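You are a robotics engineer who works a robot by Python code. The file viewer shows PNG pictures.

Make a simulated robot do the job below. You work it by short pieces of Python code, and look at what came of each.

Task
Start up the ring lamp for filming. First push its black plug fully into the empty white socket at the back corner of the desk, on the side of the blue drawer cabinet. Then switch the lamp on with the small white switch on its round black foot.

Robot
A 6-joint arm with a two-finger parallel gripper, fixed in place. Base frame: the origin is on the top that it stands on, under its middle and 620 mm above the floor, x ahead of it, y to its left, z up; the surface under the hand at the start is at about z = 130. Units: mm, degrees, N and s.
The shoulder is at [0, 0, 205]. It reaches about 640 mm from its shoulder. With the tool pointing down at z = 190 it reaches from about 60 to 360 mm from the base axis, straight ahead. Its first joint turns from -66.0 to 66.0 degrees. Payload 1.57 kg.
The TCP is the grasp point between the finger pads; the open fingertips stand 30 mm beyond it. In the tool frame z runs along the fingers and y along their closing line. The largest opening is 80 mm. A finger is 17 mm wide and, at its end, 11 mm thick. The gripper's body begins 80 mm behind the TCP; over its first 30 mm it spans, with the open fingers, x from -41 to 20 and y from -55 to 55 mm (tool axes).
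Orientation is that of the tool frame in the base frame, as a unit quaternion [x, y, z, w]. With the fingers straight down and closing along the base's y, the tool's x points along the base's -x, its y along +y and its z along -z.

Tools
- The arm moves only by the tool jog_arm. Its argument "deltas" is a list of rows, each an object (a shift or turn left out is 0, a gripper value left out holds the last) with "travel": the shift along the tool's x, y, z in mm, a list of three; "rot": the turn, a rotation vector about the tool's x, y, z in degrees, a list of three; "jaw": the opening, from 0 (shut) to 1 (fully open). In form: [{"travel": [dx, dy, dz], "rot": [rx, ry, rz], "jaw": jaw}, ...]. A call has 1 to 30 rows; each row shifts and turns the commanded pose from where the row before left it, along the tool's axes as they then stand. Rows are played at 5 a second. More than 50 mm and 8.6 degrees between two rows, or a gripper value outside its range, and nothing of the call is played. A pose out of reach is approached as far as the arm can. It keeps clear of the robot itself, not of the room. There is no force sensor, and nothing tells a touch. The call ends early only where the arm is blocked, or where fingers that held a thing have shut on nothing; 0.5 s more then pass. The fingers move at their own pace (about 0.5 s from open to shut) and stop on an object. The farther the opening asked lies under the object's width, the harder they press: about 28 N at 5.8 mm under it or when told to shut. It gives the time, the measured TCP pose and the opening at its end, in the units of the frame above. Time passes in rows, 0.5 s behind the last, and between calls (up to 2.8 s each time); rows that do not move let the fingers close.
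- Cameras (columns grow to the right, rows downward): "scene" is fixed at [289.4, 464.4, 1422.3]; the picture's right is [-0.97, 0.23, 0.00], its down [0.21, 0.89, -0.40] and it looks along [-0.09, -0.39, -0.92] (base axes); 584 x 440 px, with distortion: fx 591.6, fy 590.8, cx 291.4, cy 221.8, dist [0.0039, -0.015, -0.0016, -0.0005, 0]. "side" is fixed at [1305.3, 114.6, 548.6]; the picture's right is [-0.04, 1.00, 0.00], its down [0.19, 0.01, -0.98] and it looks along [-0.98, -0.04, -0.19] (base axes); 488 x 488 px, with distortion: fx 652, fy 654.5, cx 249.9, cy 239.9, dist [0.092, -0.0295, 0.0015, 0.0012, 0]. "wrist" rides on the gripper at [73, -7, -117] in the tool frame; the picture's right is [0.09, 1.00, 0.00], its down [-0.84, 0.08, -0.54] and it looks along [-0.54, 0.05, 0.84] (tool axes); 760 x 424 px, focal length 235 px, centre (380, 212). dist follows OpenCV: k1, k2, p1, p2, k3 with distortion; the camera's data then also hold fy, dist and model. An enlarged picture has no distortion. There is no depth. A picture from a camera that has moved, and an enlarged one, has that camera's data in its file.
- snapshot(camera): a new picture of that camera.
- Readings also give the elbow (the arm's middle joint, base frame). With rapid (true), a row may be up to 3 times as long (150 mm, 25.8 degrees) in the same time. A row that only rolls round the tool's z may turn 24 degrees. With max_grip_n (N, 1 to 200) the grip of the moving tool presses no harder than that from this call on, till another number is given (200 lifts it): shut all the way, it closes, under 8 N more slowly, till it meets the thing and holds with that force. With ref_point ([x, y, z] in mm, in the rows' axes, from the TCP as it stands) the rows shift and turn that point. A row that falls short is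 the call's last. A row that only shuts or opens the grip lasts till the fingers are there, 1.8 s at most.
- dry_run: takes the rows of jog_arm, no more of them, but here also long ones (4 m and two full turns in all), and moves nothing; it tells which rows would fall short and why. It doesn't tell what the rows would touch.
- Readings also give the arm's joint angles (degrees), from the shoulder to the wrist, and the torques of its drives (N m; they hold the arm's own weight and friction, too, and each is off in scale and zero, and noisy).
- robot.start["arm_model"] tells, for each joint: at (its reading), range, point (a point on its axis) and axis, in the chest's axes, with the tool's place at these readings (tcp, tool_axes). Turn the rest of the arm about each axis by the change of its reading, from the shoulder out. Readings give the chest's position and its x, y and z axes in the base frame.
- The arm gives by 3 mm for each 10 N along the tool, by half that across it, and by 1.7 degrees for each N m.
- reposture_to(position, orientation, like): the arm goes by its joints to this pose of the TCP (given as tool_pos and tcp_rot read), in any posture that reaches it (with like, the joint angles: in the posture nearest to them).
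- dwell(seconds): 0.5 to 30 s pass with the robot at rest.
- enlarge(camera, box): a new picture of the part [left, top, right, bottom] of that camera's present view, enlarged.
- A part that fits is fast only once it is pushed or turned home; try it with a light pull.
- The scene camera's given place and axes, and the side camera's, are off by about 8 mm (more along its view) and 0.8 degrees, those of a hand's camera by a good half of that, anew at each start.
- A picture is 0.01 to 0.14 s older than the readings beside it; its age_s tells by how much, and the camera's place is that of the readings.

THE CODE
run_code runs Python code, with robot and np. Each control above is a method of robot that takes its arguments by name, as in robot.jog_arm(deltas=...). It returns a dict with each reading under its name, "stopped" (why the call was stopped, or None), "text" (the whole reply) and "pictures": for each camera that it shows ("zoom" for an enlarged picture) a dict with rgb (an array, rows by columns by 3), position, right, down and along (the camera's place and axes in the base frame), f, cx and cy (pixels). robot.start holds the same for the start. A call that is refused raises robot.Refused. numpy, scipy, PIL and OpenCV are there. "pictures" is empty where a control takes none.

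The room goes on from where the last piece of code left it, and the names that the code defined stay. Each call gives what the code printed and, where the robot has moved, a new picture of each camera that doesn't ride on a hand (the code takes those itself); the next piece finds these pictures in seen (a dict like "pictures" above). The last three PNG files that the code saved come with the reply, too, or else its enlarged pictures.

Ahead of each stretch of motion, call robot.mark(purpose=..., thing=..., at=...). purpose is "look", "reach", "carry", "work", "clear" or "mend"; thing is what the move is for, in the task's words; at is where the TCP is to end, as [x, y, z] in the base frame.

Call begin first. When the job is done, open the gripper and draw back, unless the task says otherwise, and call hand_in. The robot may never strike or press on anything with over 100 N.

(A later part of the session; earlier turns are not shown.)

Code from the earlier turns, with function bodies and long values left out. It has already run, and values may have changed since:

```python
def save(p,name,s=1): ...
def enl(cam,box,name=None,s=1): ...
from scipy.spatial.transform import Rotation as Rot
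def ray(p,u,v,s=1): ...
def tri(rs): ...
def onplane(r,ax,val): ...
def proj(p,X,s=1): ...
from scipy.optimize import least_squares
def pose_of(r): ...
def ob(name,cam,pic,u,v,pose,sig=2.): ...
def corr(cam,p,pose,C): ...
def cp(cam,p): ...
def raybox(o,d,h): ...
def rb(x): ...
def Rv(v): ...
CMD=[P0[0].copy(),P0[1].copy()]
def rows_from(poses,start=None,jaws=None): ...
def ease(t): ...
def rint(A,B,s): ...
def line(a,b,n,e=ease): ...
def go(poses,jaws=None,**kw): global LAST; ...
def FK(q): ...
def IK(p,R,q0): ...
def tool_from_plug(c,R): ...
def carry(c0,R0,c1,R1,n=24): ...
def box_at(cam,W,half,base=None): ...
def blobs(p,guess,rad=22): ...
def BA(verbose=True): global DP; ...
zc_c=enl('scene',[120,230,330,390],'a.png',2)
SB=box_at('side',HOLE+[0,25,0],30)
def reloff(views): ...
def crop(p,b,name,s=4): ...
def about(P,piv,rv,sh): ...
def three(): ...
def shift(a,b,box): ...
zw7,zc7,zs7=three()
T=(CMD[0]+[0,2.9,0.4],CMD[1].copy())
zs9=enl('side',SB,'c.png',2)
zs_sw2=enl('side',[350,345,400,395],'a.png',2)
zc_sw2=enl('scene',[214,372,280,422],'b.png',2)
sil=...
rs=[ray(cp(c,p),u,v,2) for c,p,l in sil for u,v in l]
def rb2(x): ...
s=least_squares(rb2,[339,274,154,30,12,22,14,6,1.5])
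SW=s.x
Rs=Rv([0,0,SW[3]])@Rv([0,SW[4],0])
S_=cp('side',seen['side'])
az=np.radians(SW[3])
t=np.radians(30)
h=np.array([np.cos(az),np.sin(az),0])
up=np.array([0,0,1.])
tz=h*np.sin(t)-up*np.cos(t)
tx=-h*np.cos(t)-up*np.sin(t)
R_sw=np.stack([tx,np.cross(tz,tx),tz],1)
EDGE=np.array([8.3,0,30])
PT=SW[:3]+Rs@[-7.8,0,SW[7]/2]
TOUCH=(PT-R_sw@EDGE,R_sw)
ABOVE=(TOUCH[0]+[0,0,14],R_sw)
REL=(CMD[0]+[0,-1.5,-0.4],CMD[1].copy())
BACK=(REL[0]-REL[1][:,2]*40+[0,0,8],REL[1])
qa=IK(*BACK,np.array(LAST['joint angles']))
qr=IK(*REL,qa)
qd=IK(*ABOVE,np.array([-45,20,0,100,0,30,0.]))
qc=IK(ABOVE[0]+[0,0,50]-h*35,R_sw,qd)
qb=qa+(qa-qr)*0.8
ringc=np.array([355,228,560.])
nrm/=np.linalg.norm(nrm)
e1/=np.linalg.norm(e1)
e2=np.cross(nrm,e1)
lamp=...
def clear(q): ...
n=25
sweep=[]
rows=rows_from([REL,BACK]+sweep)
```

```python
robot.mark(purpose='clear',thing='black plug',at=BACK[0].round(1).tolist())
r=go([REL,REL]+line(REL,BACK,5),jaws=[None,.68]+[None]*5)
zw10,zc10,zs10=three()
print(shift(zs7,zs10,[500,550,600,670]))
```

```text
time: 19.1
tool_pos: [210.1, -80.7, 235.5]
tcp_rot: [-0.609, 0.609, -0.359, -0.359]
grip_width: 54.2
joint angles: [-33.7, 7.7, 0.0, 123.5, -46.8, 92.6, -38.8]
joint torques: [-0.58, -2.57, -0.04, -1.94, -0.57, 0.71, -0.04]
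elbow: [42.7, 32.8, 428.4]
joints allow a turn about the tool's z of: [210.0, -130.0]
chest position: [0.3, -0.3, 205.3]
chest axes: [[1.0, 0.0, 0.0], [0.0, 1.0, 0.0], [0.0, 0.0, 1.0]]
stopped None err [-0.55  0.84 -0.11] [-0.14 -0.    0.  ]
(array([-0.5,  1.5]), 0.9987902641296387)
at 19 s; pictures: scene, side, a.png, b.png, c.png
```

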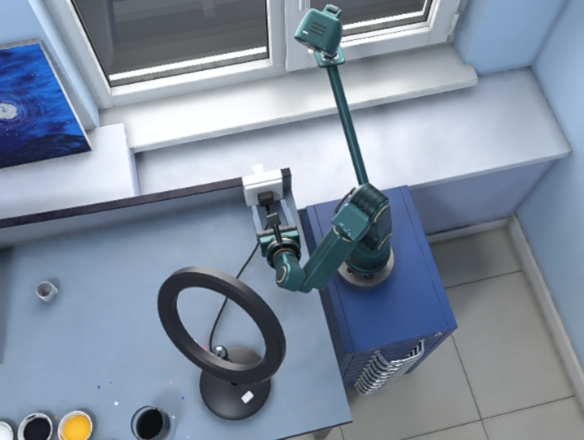

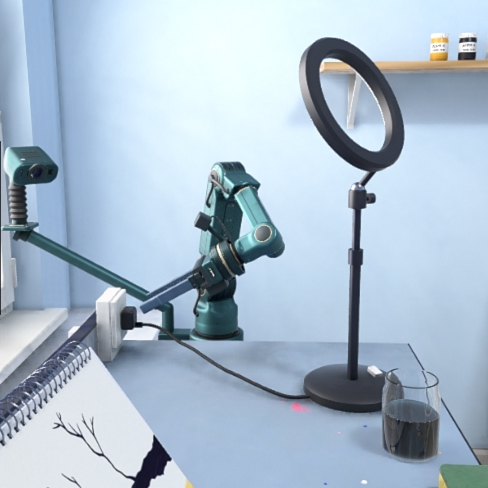

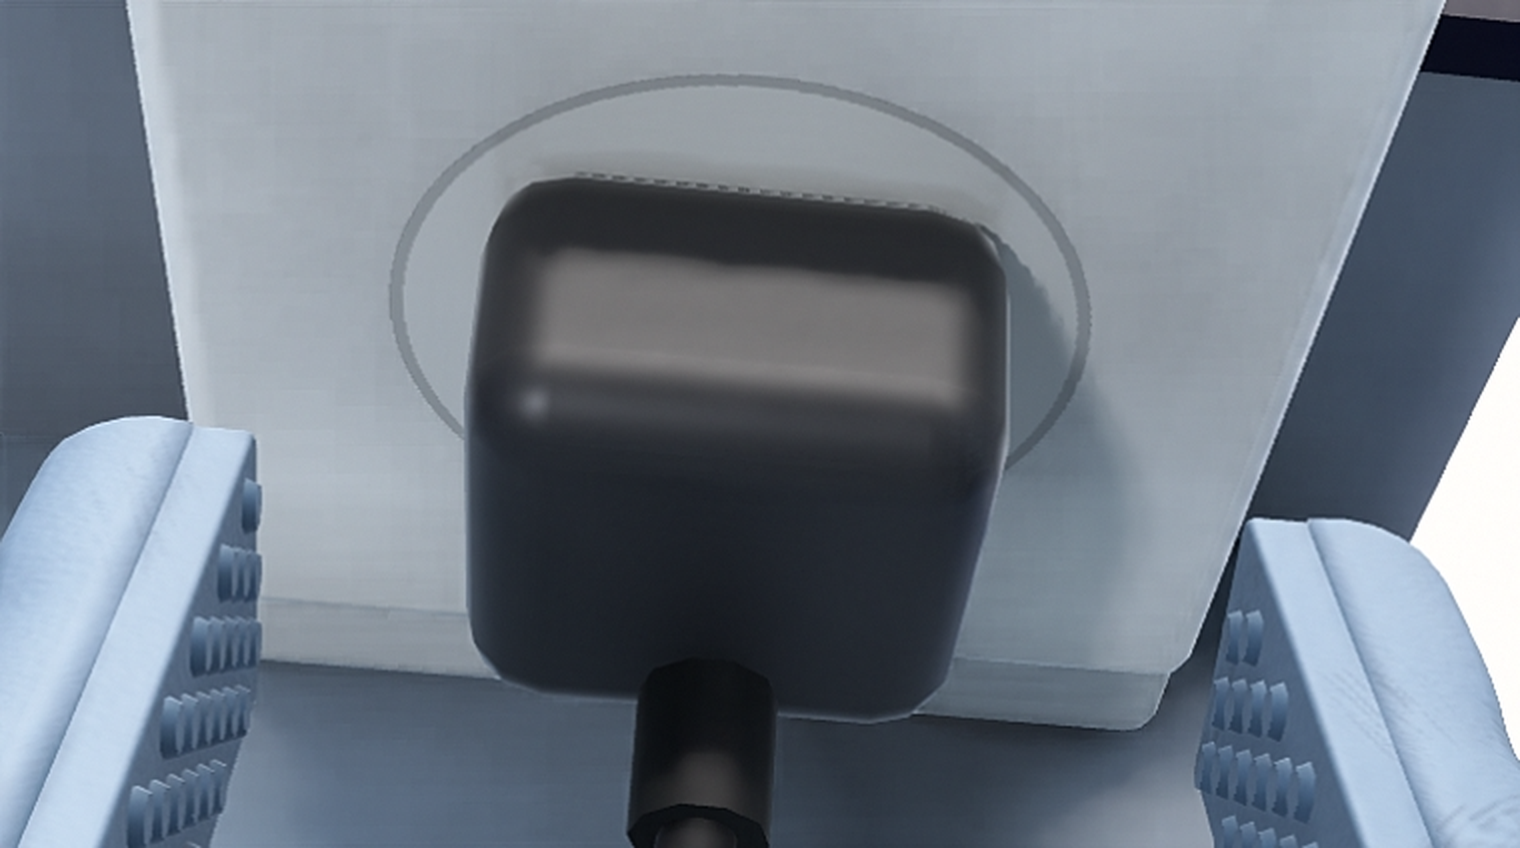

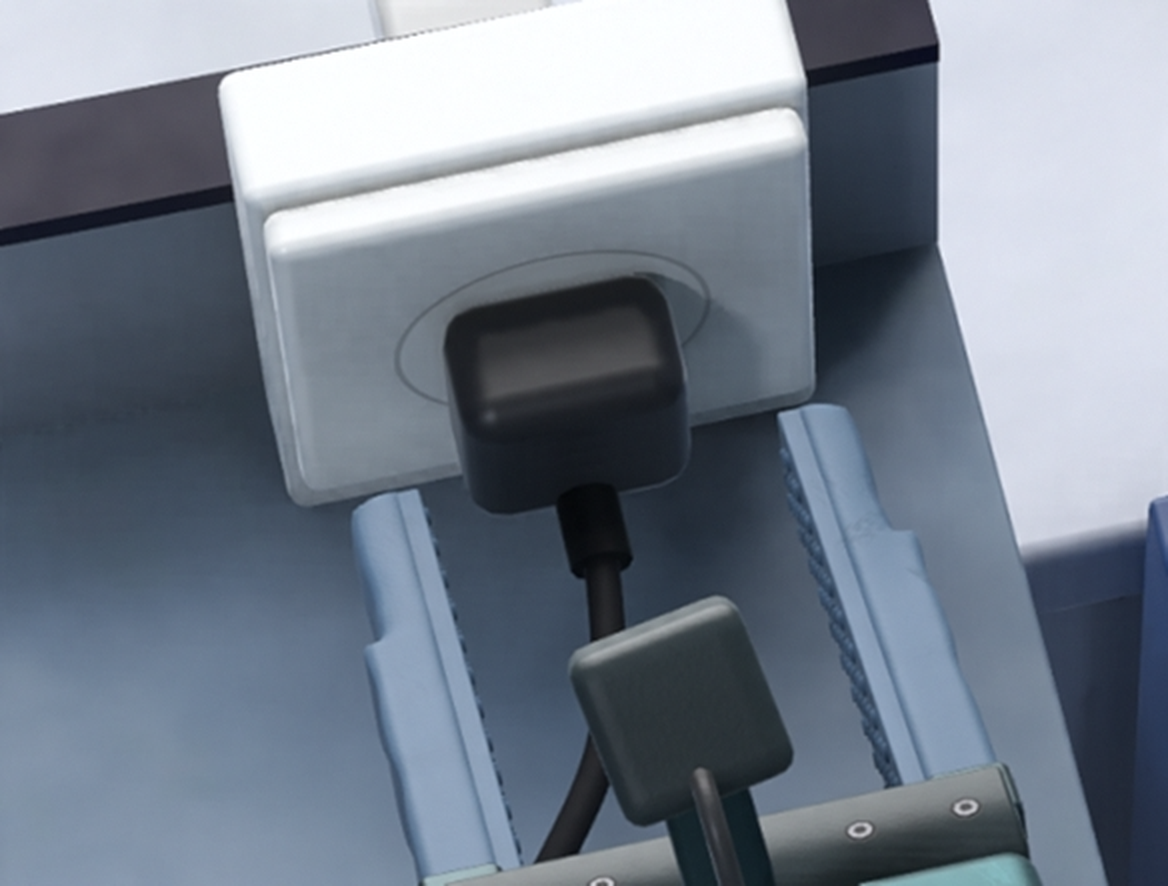

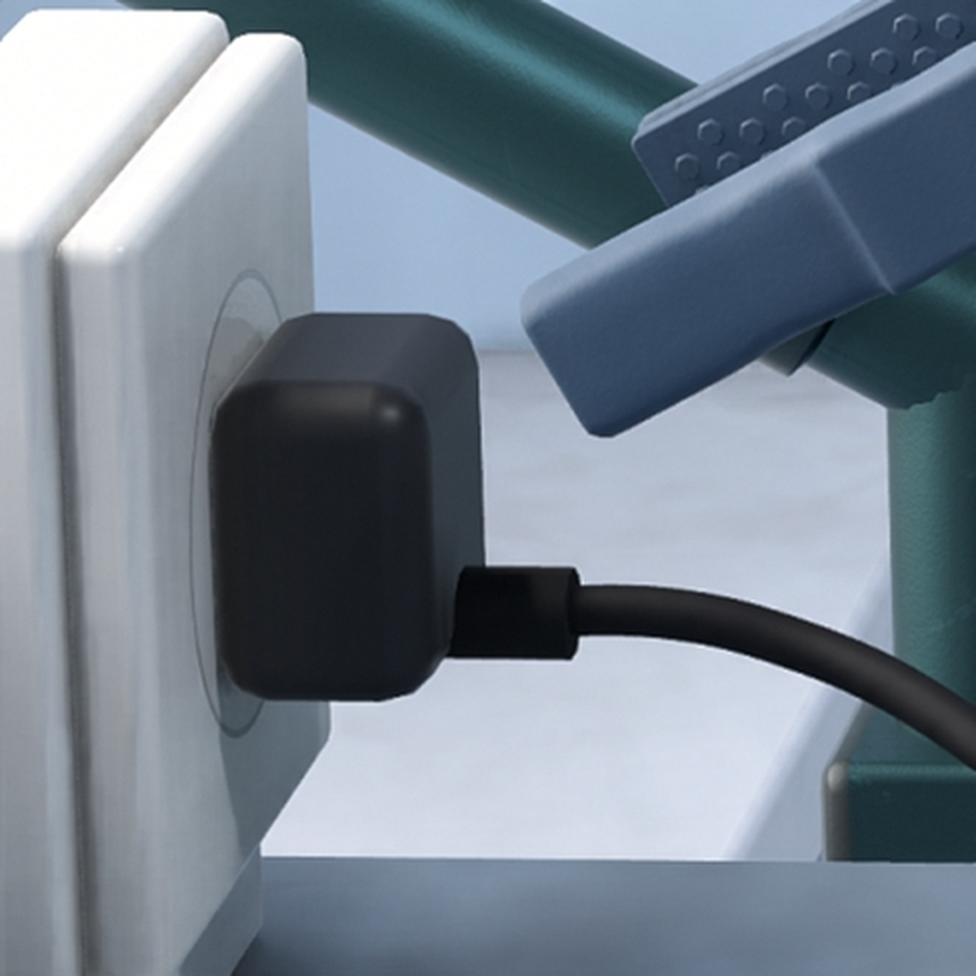

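```python
qc=IK(ABOVE[0]+[0,0,55]-h*70,R_sw,qd)
n=25;sweep=[]
for i in range(1,n+1):
    u=i/n;s_=0.35*ease(u)+0.45*(1-(1-u)**2)+0.2*u
    q=(1-s_)**3*qa+3*s_*(1-s_)**2*qb+3*s_*s_*(1-s_)*qc+s_**3*qd
    p,R,_=FK(q);R=Rot.from_matrix(R).as_matrix();sweep.append((p,R));print(clear(q),end=' ')
sweep[-1]=ABOVE
rows=rows_from(sweep);m=max(np.linalg.norm(r['rot']) for r in rows);print(m,[round(np.linalg.norm(r['travel'])) for r in rows])
txt=robot.dry_run(deltas=rows)['text'];print(txt)
assert m<8.55 and 'every row' in txt
robot.mark(purpose='reach',thing='small white switch',at=ABOVE[0].round(1).tolist())
r=go(sweep,jaws=[None]*4+[0]+[None]*20)
P11=pose_of(r)
def three2():
    return enl('wrist',[317,145,443,215],'a.png',2),enl('scene',[214,372,280,422],'b.png',2),enl('side',[345,330,405,390],'c.png',2)
zw11,zc11,zs11=three2()
E=P11[0]+P11[1]@EDGE
for cam,p in(('wrist',zw11),('scene',zc11),('side',zs11)): print(cam,proj(cp(cam,p),np.array([PT,E]),2))
```

```text
(235, 199, 225) (230, 199, 226) (224, 198, 225) (215, 197, 222) (205, 195, 218) (194, 194, 213) (181, 192, 207) (168, 189, 202) (155, 187, 198) (141, 181, 195) (125, 173, 193) (110, 165, 192) (97, 157, 192) (85, 150, 193) (75, 144, 193) (61, 138, 194) (51, 132, 194) (45, 127, 194) (42, 122, 192) (42, 118, 190) (38, 113, 188) (36, 109, 185) (34, 106, 182) (32, 103, 179) (31, 101, 177) 7.9457928166557235 [6, 7, 9, 12, 15, 18, 21, 23, 25, 26, 26, 26, 25, 23, 21, 19, 16, 14, 11, 9, 8, 6, 5, 4, 3]
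every row is in reach
time: 24.5
tool_pos: [324.9, 269.3, 203.2]
tcp_rot: [-0.237, 0.936, 0.062, 0.252]
grip_width: 0.0
joint angles: [-50.5, 25.7, 0.0, 77.3, -14.5, 49.8, 28.8]
joint torques: [-0.13, -5.05, -0.13, -2.95, -0.57, -0.47, 0.04]
elbow: [75.6, 89.5, 401.8]
joints allow a turn about the tool's z of: [140.0, -200.0]
chest position: [0.3, -0.3, 205.3]
chest axes: [[1.0, 0.0, 0.0], [0.0, 1.0, 0.0], [0.0, 0.0, 1.0]]
stopped None err [-1.25  1.34 -0.05] [-0.13 -0.17  0.14]
wrist [[774.06 163.58]
 [793.65 360.18]]
scene [[637.45 399.  ]
 [641.85 390.94]]
side [[442.06 598.14]
 [458.94 455.78]]
at 24 s; pictures: scene, side, a.png, b.png, c.png
```

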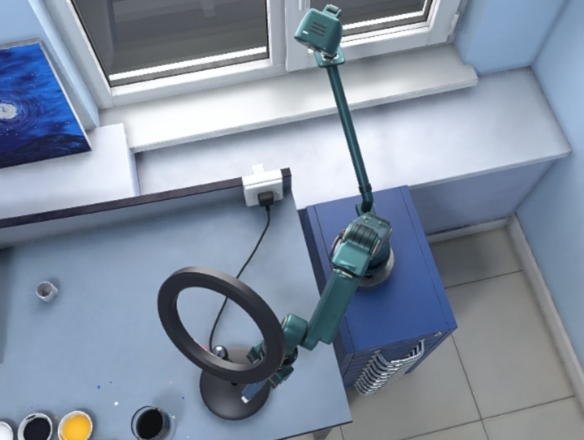

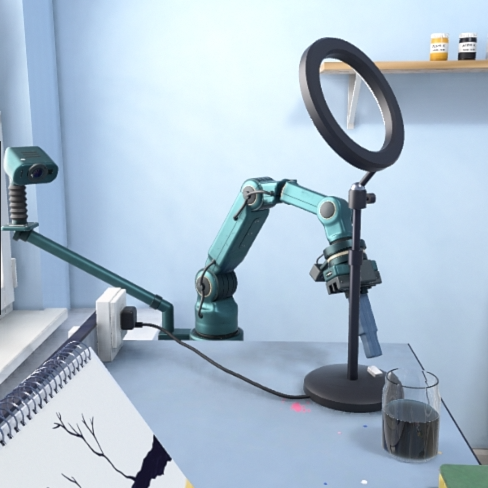

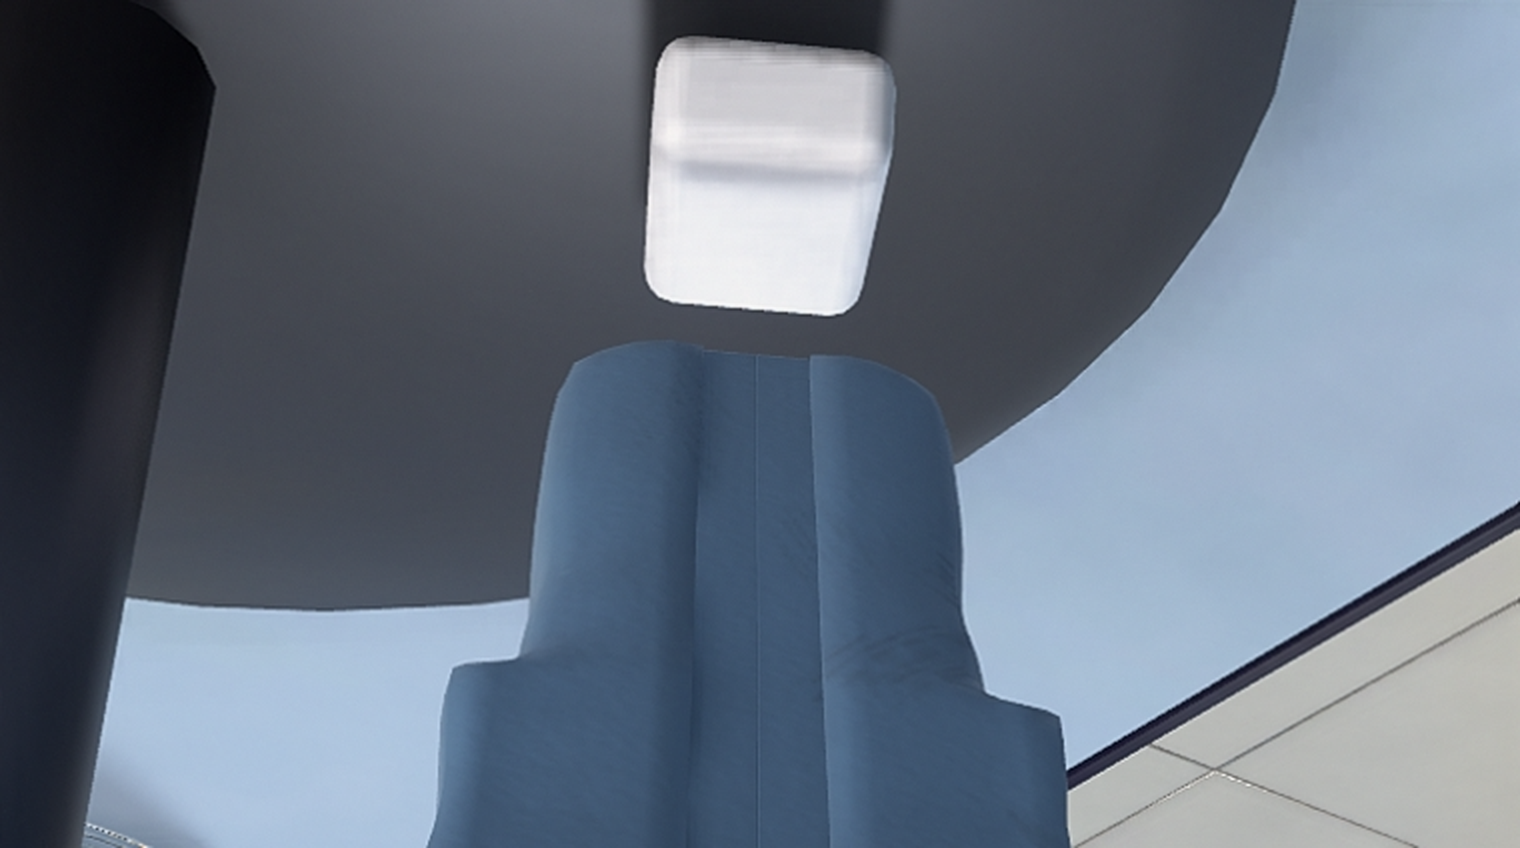

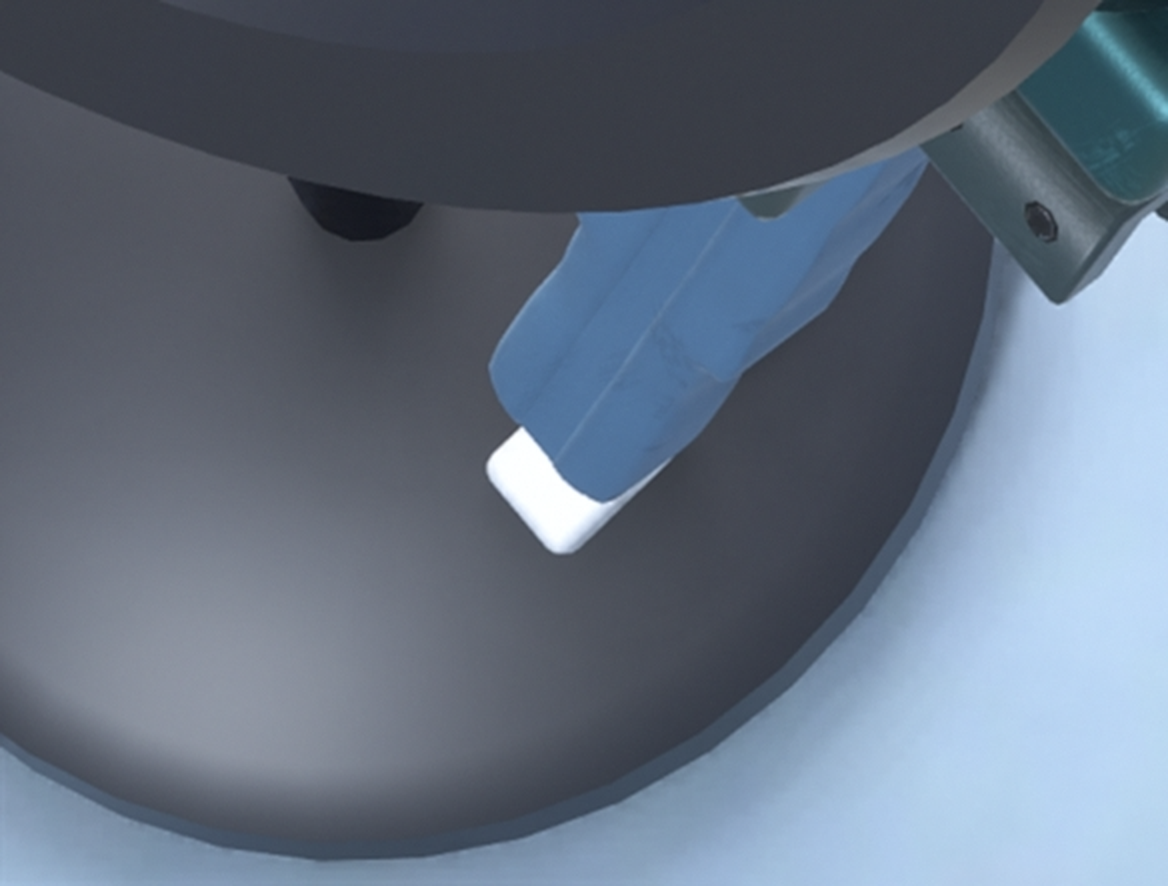

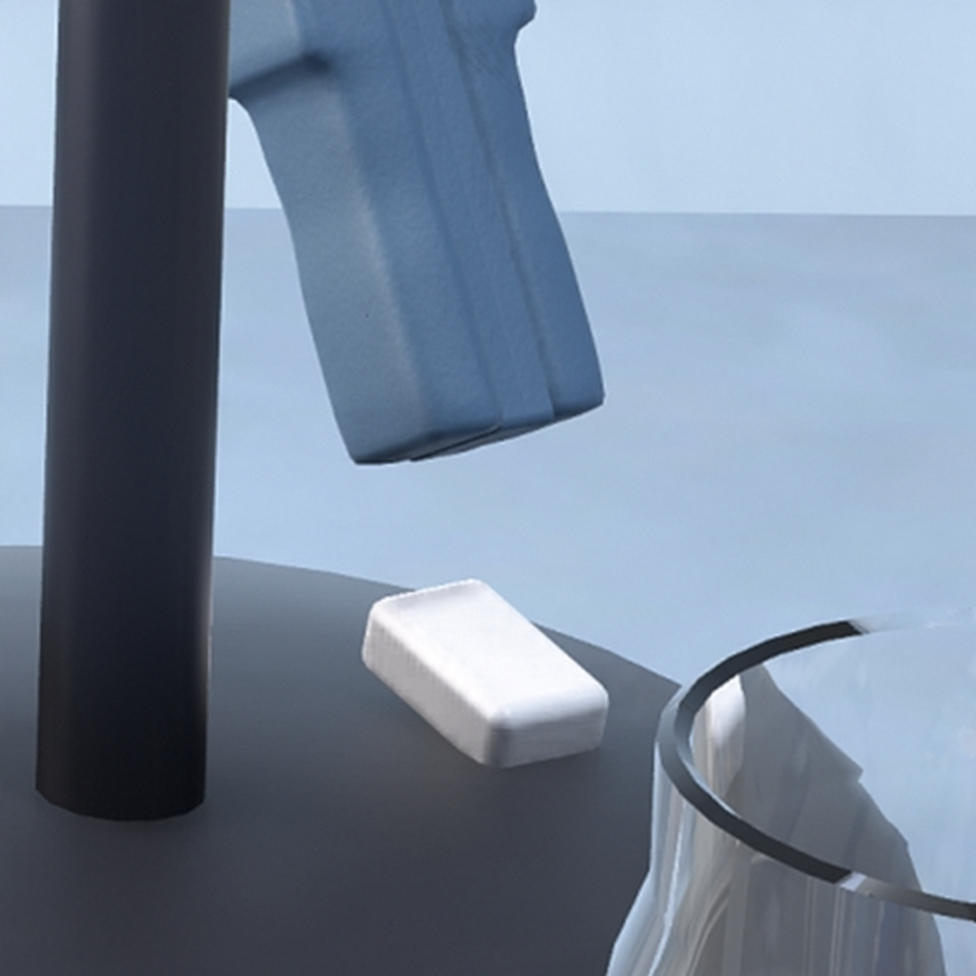

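```python
Et=tri([ray(cp('wrist',zw11),757,353,2),ray(cp('side',zs11),437,459,2)]);St=tri([ray(cp('wrist',zw11),770,172,2),ray(cp('side',zs11),442,598,2)])
dd=St[0]-Et[0];print(Et,St,dd,dd@h)
assert np.linalg.norm(dd[:2])<2.5 and abs(dd[2]+14)<2
b=CMD[0]+[dd[0]*.5,dd[1]*.5,0]
robot.mark(purpose='work',thing='small white switch',at=(b+[0,0,dd[2]-3]).round(1).tolist())
r=go([(b+[0,0,z],R_sw) for z in (-4,-9,dd[2]+1.5,dd[2]-1,dd[2]-3,dd[2]-5)])
zw12,zc12,zs12=three2()
```

```text
(array([332.48, 270.87, 173.09]), [0.1, 0.1]) (array([333.48, 271.64, 159.41]), [0.0, 0.0]) [  0.99   0.78 -13.68] 1.2433186500462328
time: 25.9
tool_pos: [324.6, 269.6, 186.2]
tcp_rot: [-0.237, 0.936, 0.062, 0.252]
grip_width: 0.0
joint angles: [-50.5, 26.2, 0.0, 81.3, -15.6, 45.4, 30.4]
joint torques: [0.17, -4.87, -0.08, -2.17, -0.51, -0.32, 0.02]
elbow: [77.6, 94.0, 400.2]
joints allow a turn about the tool's z of: [140.0, -200.0]
chest position: [0.3, -0.3, 205.3]
chest axes: [[1.0, 0.0, 0.0], [0.0, 1.0, 0.0], [0.0, 0.0, 1.0]]
stopped None err [-2.05  1.25  1.63] [-0.13 -0.17  0.14]
at 26 s; pictures: scene, side, a.png, b.png, c.png
```

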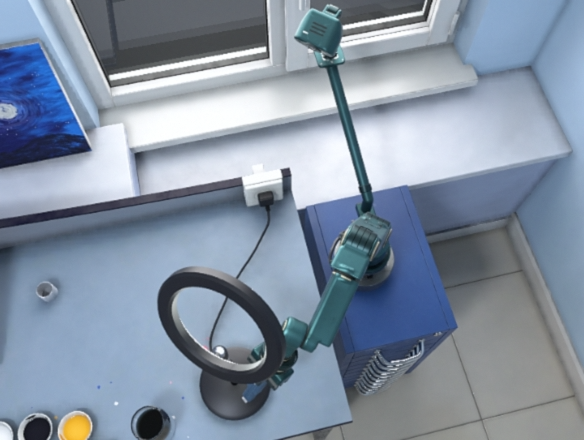

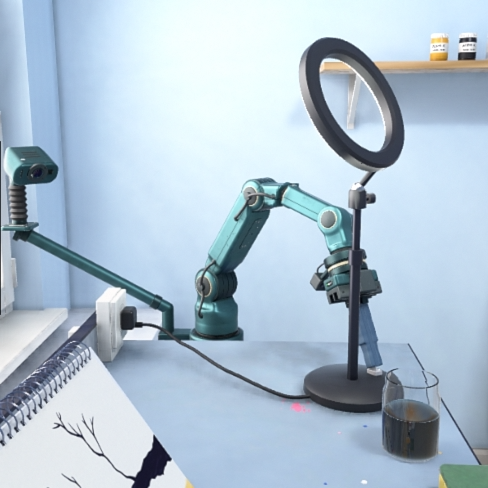

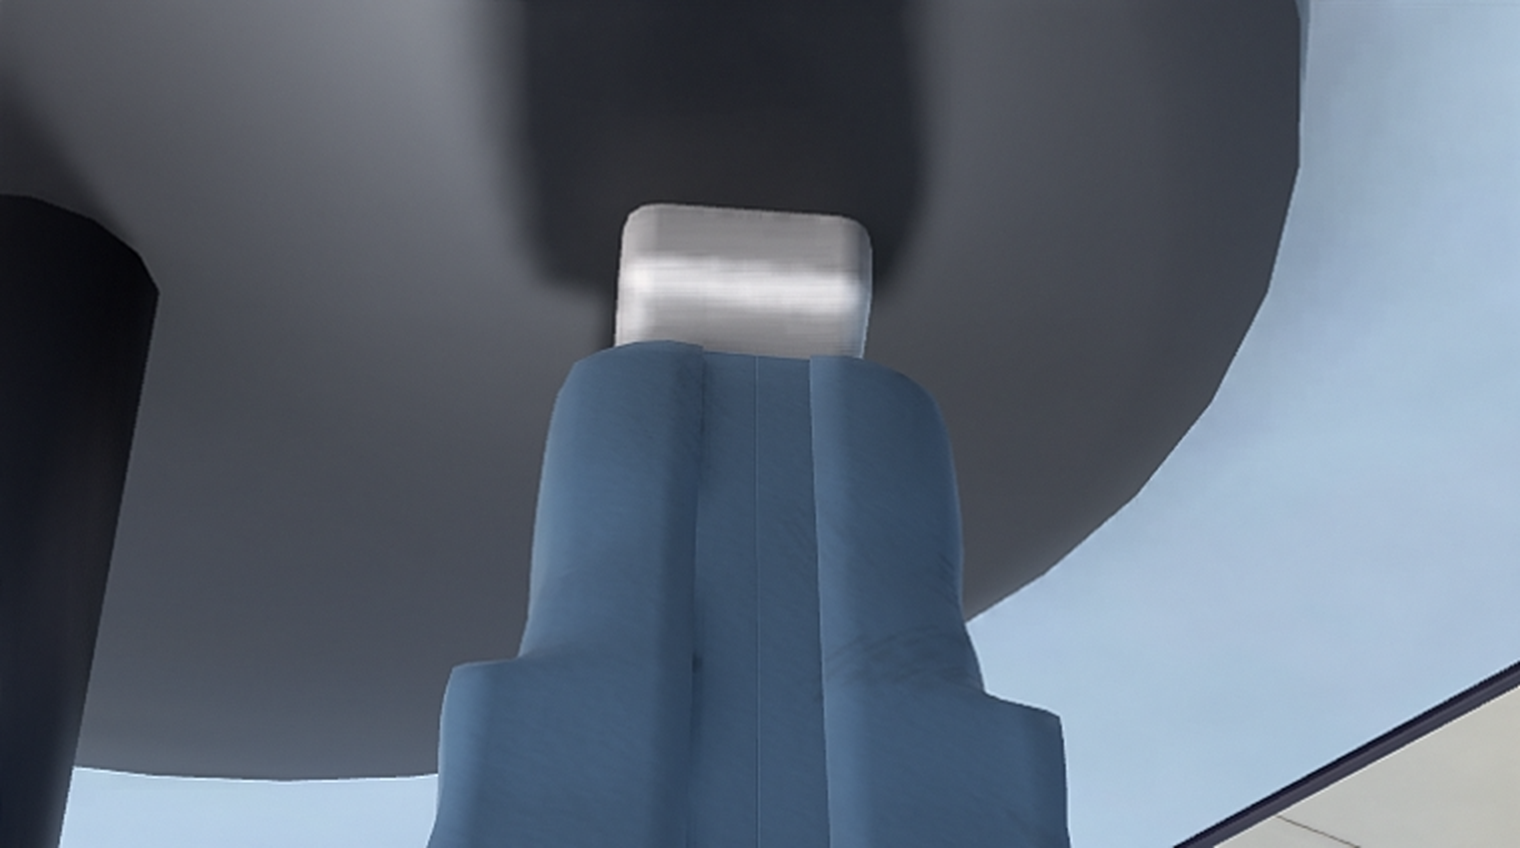

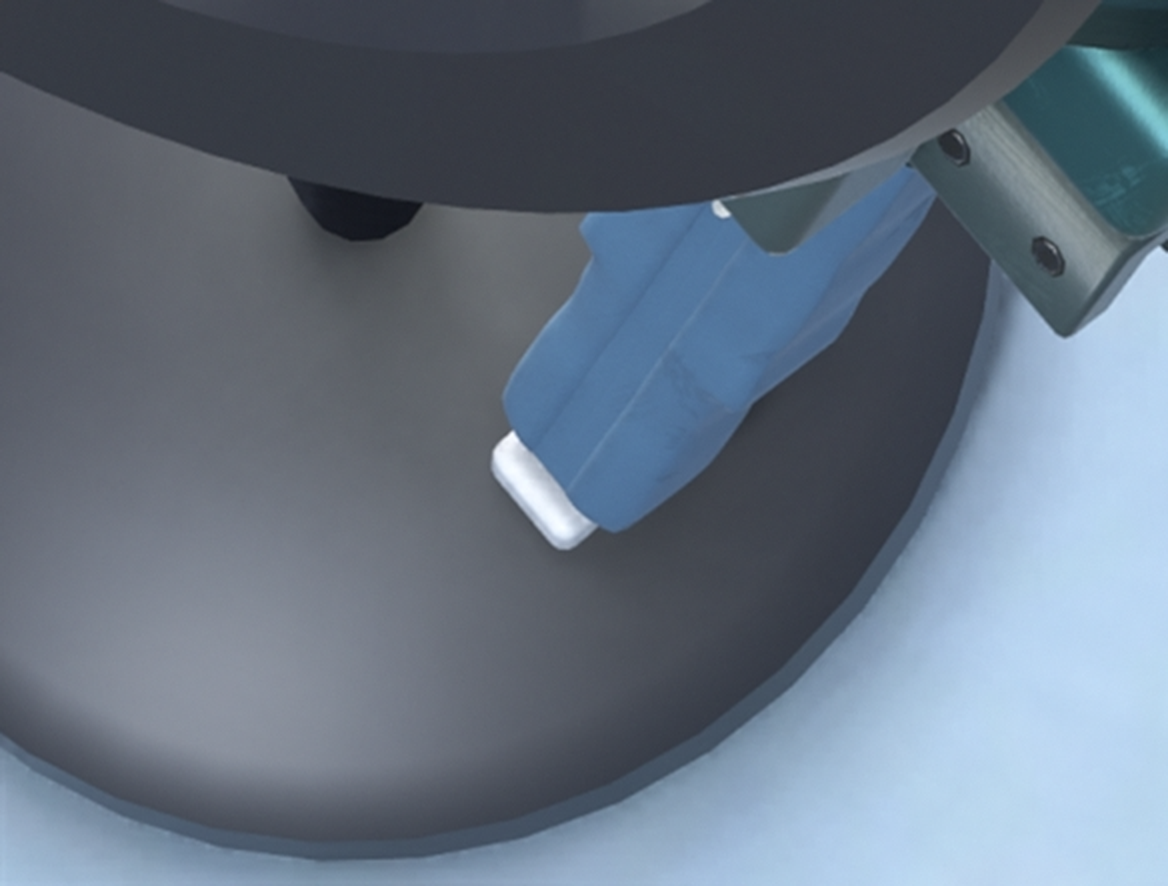

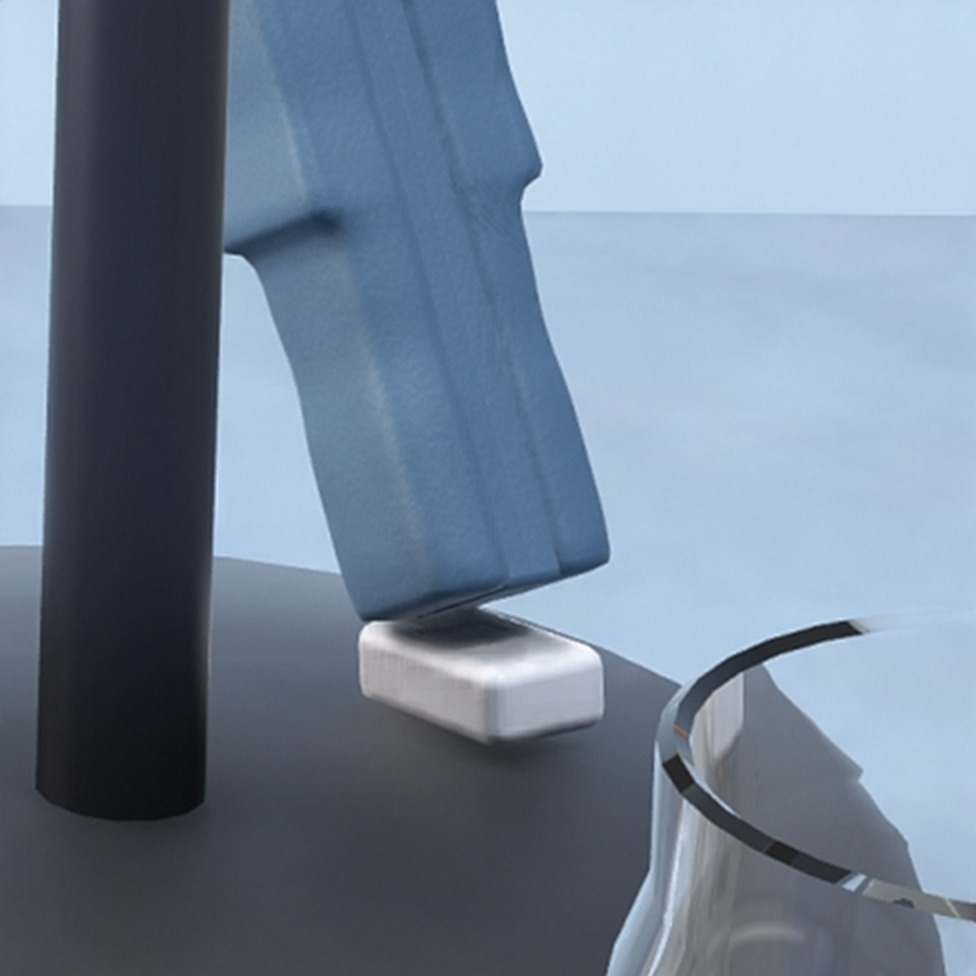

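```python
def fit_t(silo,x0):
    global rs
    rs=[ray(cp(c,p),u,v,2) for c,p,l in silo for u,v in l]
    f=lambda y:rb2(np.r_[y[:3],SW[3],y[3],SW[5:]])+list((y[:3]-SW[:3])*.1)
    s=least_squares(f,np.r_[SW[:3],x0]);print(s.x,np.abs(s.fun).max())
fit_t([('side',zs12,[(358,650),(360,688),(372,623),(420,718),(490,744),(545,737),(594,727),(604,700),(602,660),(590,647),(540,627)]),('scene',zc12,[(491,465),(500,443),(525,510),(565,550),(588,535)])],-5)
fit_t([('side',zs11,[(362,655),(369,612),(385,598),(430,587),(472,579),(490,588),(550,640),(607,695),(604,738),(550,758),(500,767),(478,761),(420,712)]),('scene',zc11,[(575,550),(552,551),(520,514),(487,470),(492,455)])],8)
w=robot.snapshot(camera='wrist')['pictures']['wrist'];save(w,'a.png',2)
z=enl('side',[250,25,450,225],'b.png',2)
```

```text
[338.64 274.68 153.87  -6.36] 0.3945850751275026
[339.13 274.95 154.08  10.72] 0.20270700390212437
at 26 s; pictures: a.png, b.png
```

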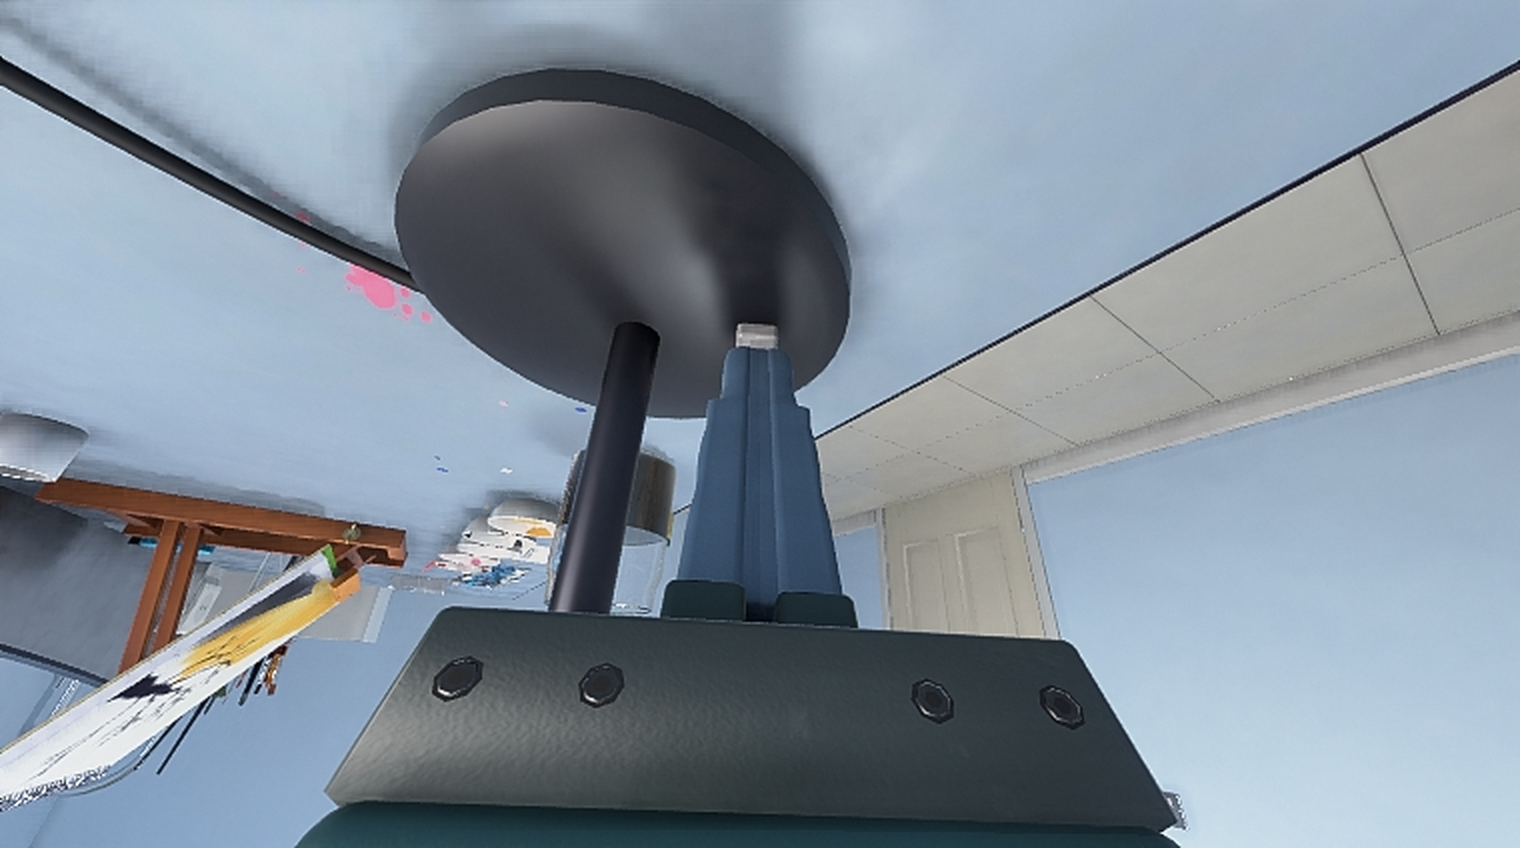

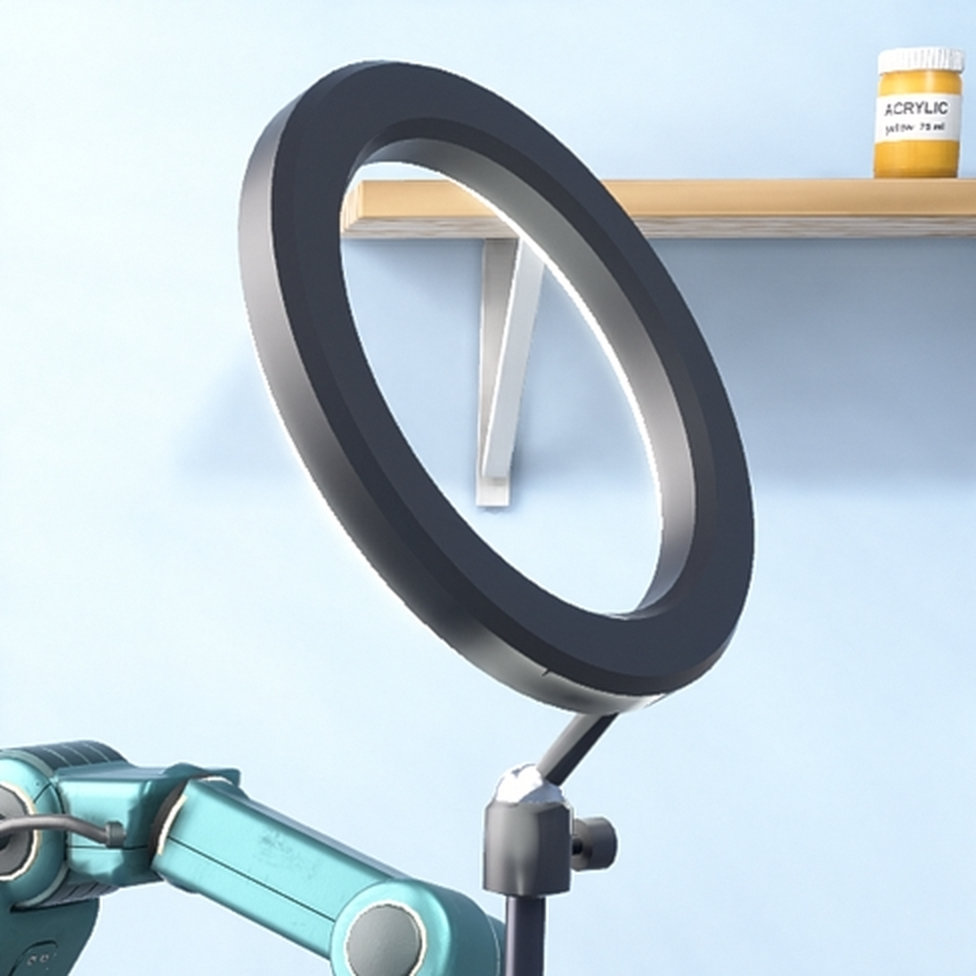

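```python
b0=CMD[0].copy();b3=b0-h*125+[0,0,70];bz=[b0,b0+[0,0,35]-h*3,b0-h*70+[0,0,55],b3]
n=11;path=[]
for i in range(1,n+1):
    s_=ease(i/n);path.append(((1-s_)**3*bz[0]+3*s_*(1-s_)**2*bz[1]+3*s_*s_*(1-s_)*bz[2]+s_**3*bz[3],R_sw))
q=qd
for p,R in path: q=IK(p,R,q);print(p,clear(q))
txt=robot.dry_run(deltas=rows_from(path))['text'];assert 'every row' in txt
robot.mark(purpose='clear',thing='small white switch',at=b3.round(1).tolist())
r=go(path,jaws=[None]*7+[1]+[None]*3)
zsF=enl('side',SB,'a.png',2);print(shift(zs7,zsF,[500,550,600,670]))
zsG=enl('side',[345,330,405,390],'b.png',2)
zsH=enl('side',[250,25,450,225],'c.png',2)
```

```text
[326.37 268.2  186.99] (31, 101, 161)
[324.72 267.31 193.39] (32, 103, 167)
[319.97 264.76 202.3 ] (35, 108, 176)
[310.8  259.84 212.34] (42, 117, 186)
[297.05 252.46 222.34] (54, 132, 196)
[279.84 243.22 231.53] (67, 151, 206)
[261.25 233.24 239.42] (85, 171, 213)
[243.71 223.82 245.8 ] (102, 189, 220)
[229.38 216.13 250.53] (117, 204, 225)
[219.92 211.05 253.52] (127, 214, 228)
[216.52 209.22 254.57] (131, 217, 229)
time: 28.7
tool_pos: [216.2, 209.8, 254.8]
tcp_rot: [-0.236, 0.936, 0.064, 0.253]
grip_width: 79.9
joint angles: [-63.6, -6.1, 0.0, 105.1, -20.2, 57.1, 42.7]
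joint torques: [-0.59, -3.25, -0.06, -2.92, -0.54, -0.23, 0.04]
elbow: [-0.1, -4.9, 435.2]
joints allow a turn about the tool's z of: [130.0, -210.0]
chest position: [0.3, -0.3, 205.3]
chest axes: [[1.0, 0.0, 0.0], [0.0, 1.0, 0.0], [0.0, 0.0, 1.0]]
stopped None err [-0.32  0.58  0.23] [ 0.14 -0.22  0.08]
(array([-0.5,  1.5]), 0.9976146817207336)
at 29 s; pictures: scene, side, a.png, b.png, c.png
```

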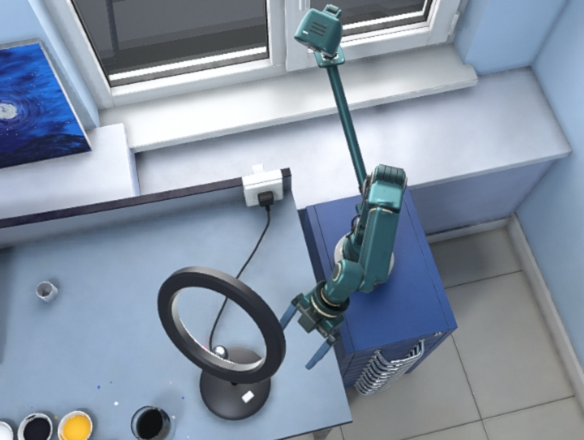

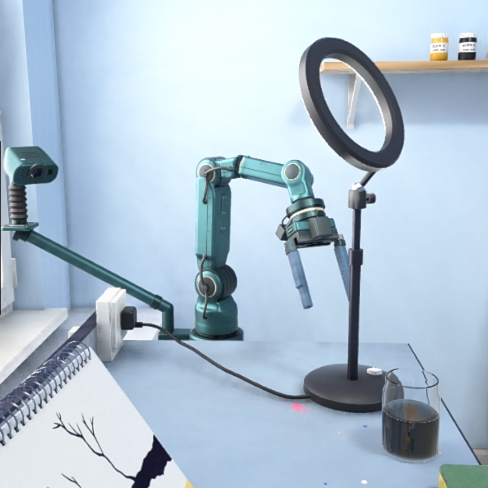

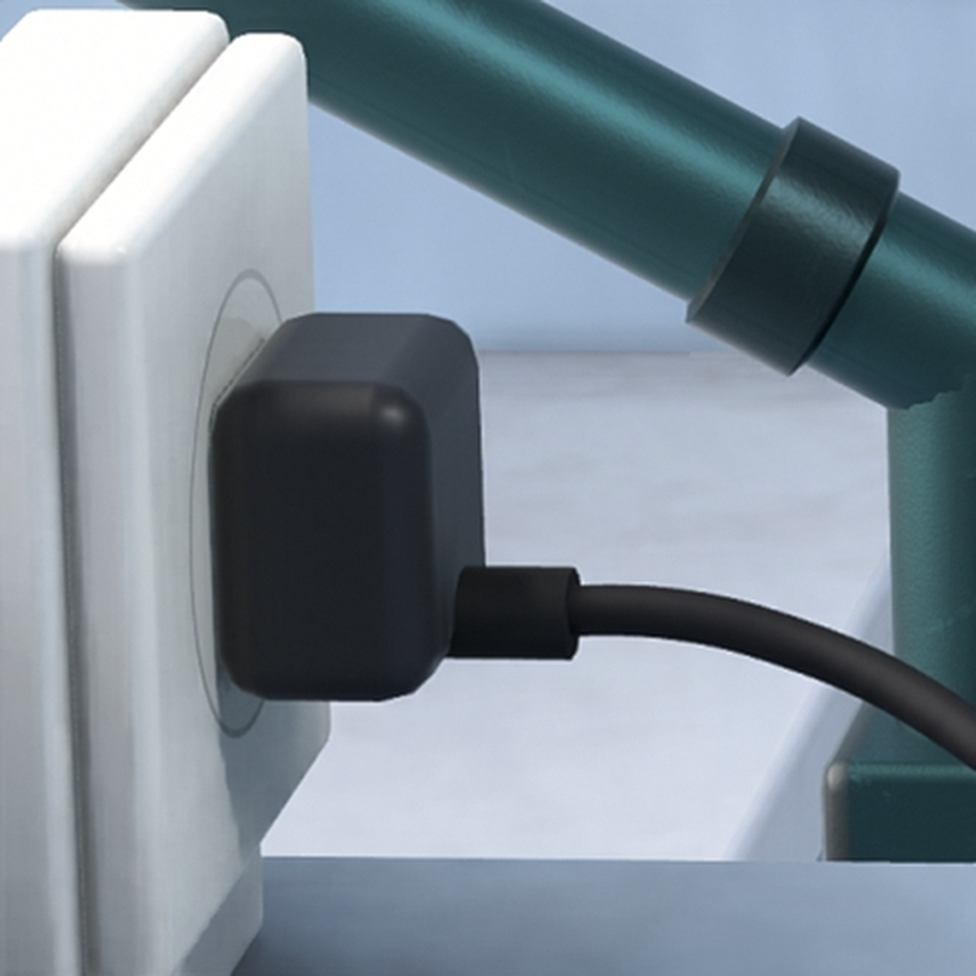

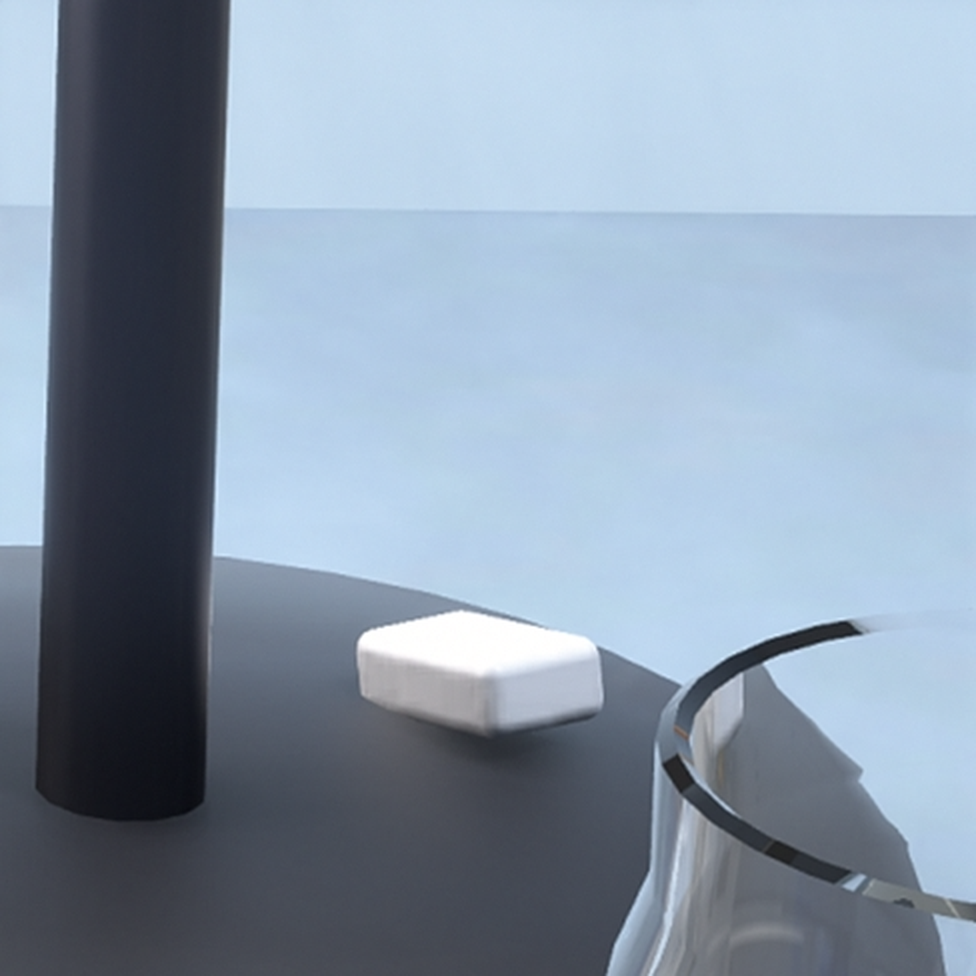

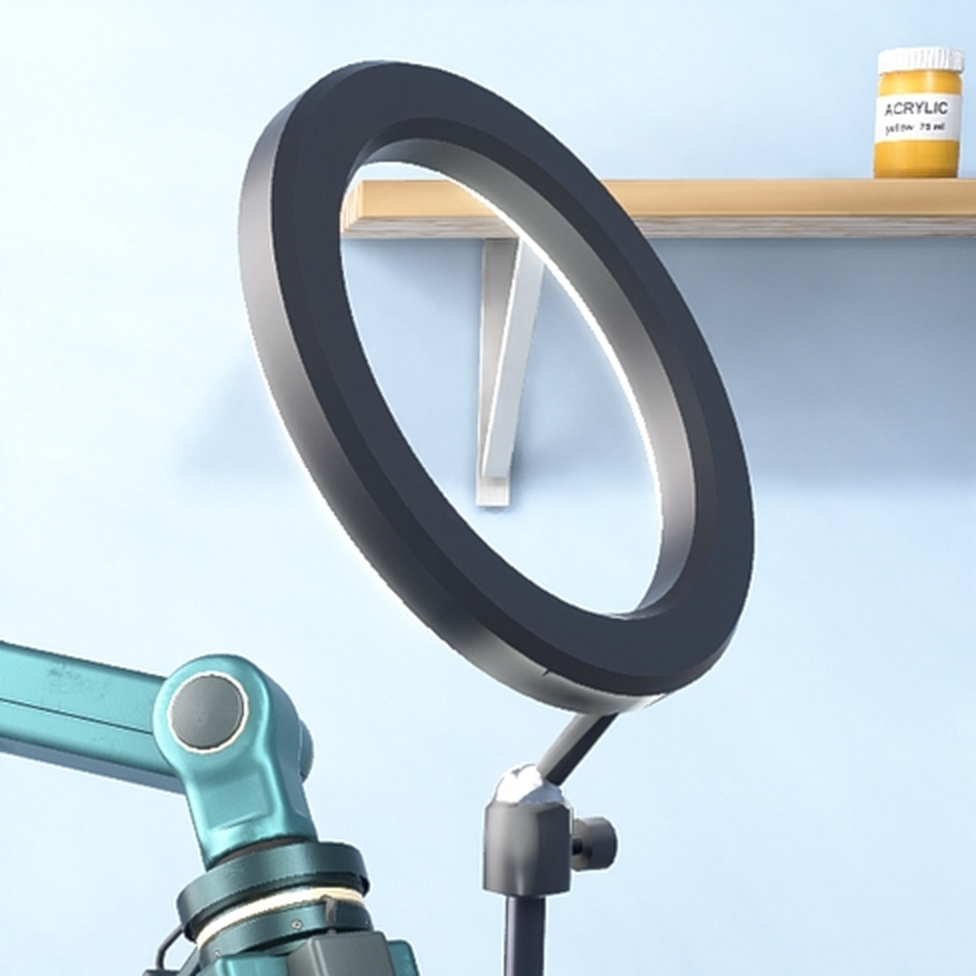

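Request:
hand_in()

```text
Handed in.
```

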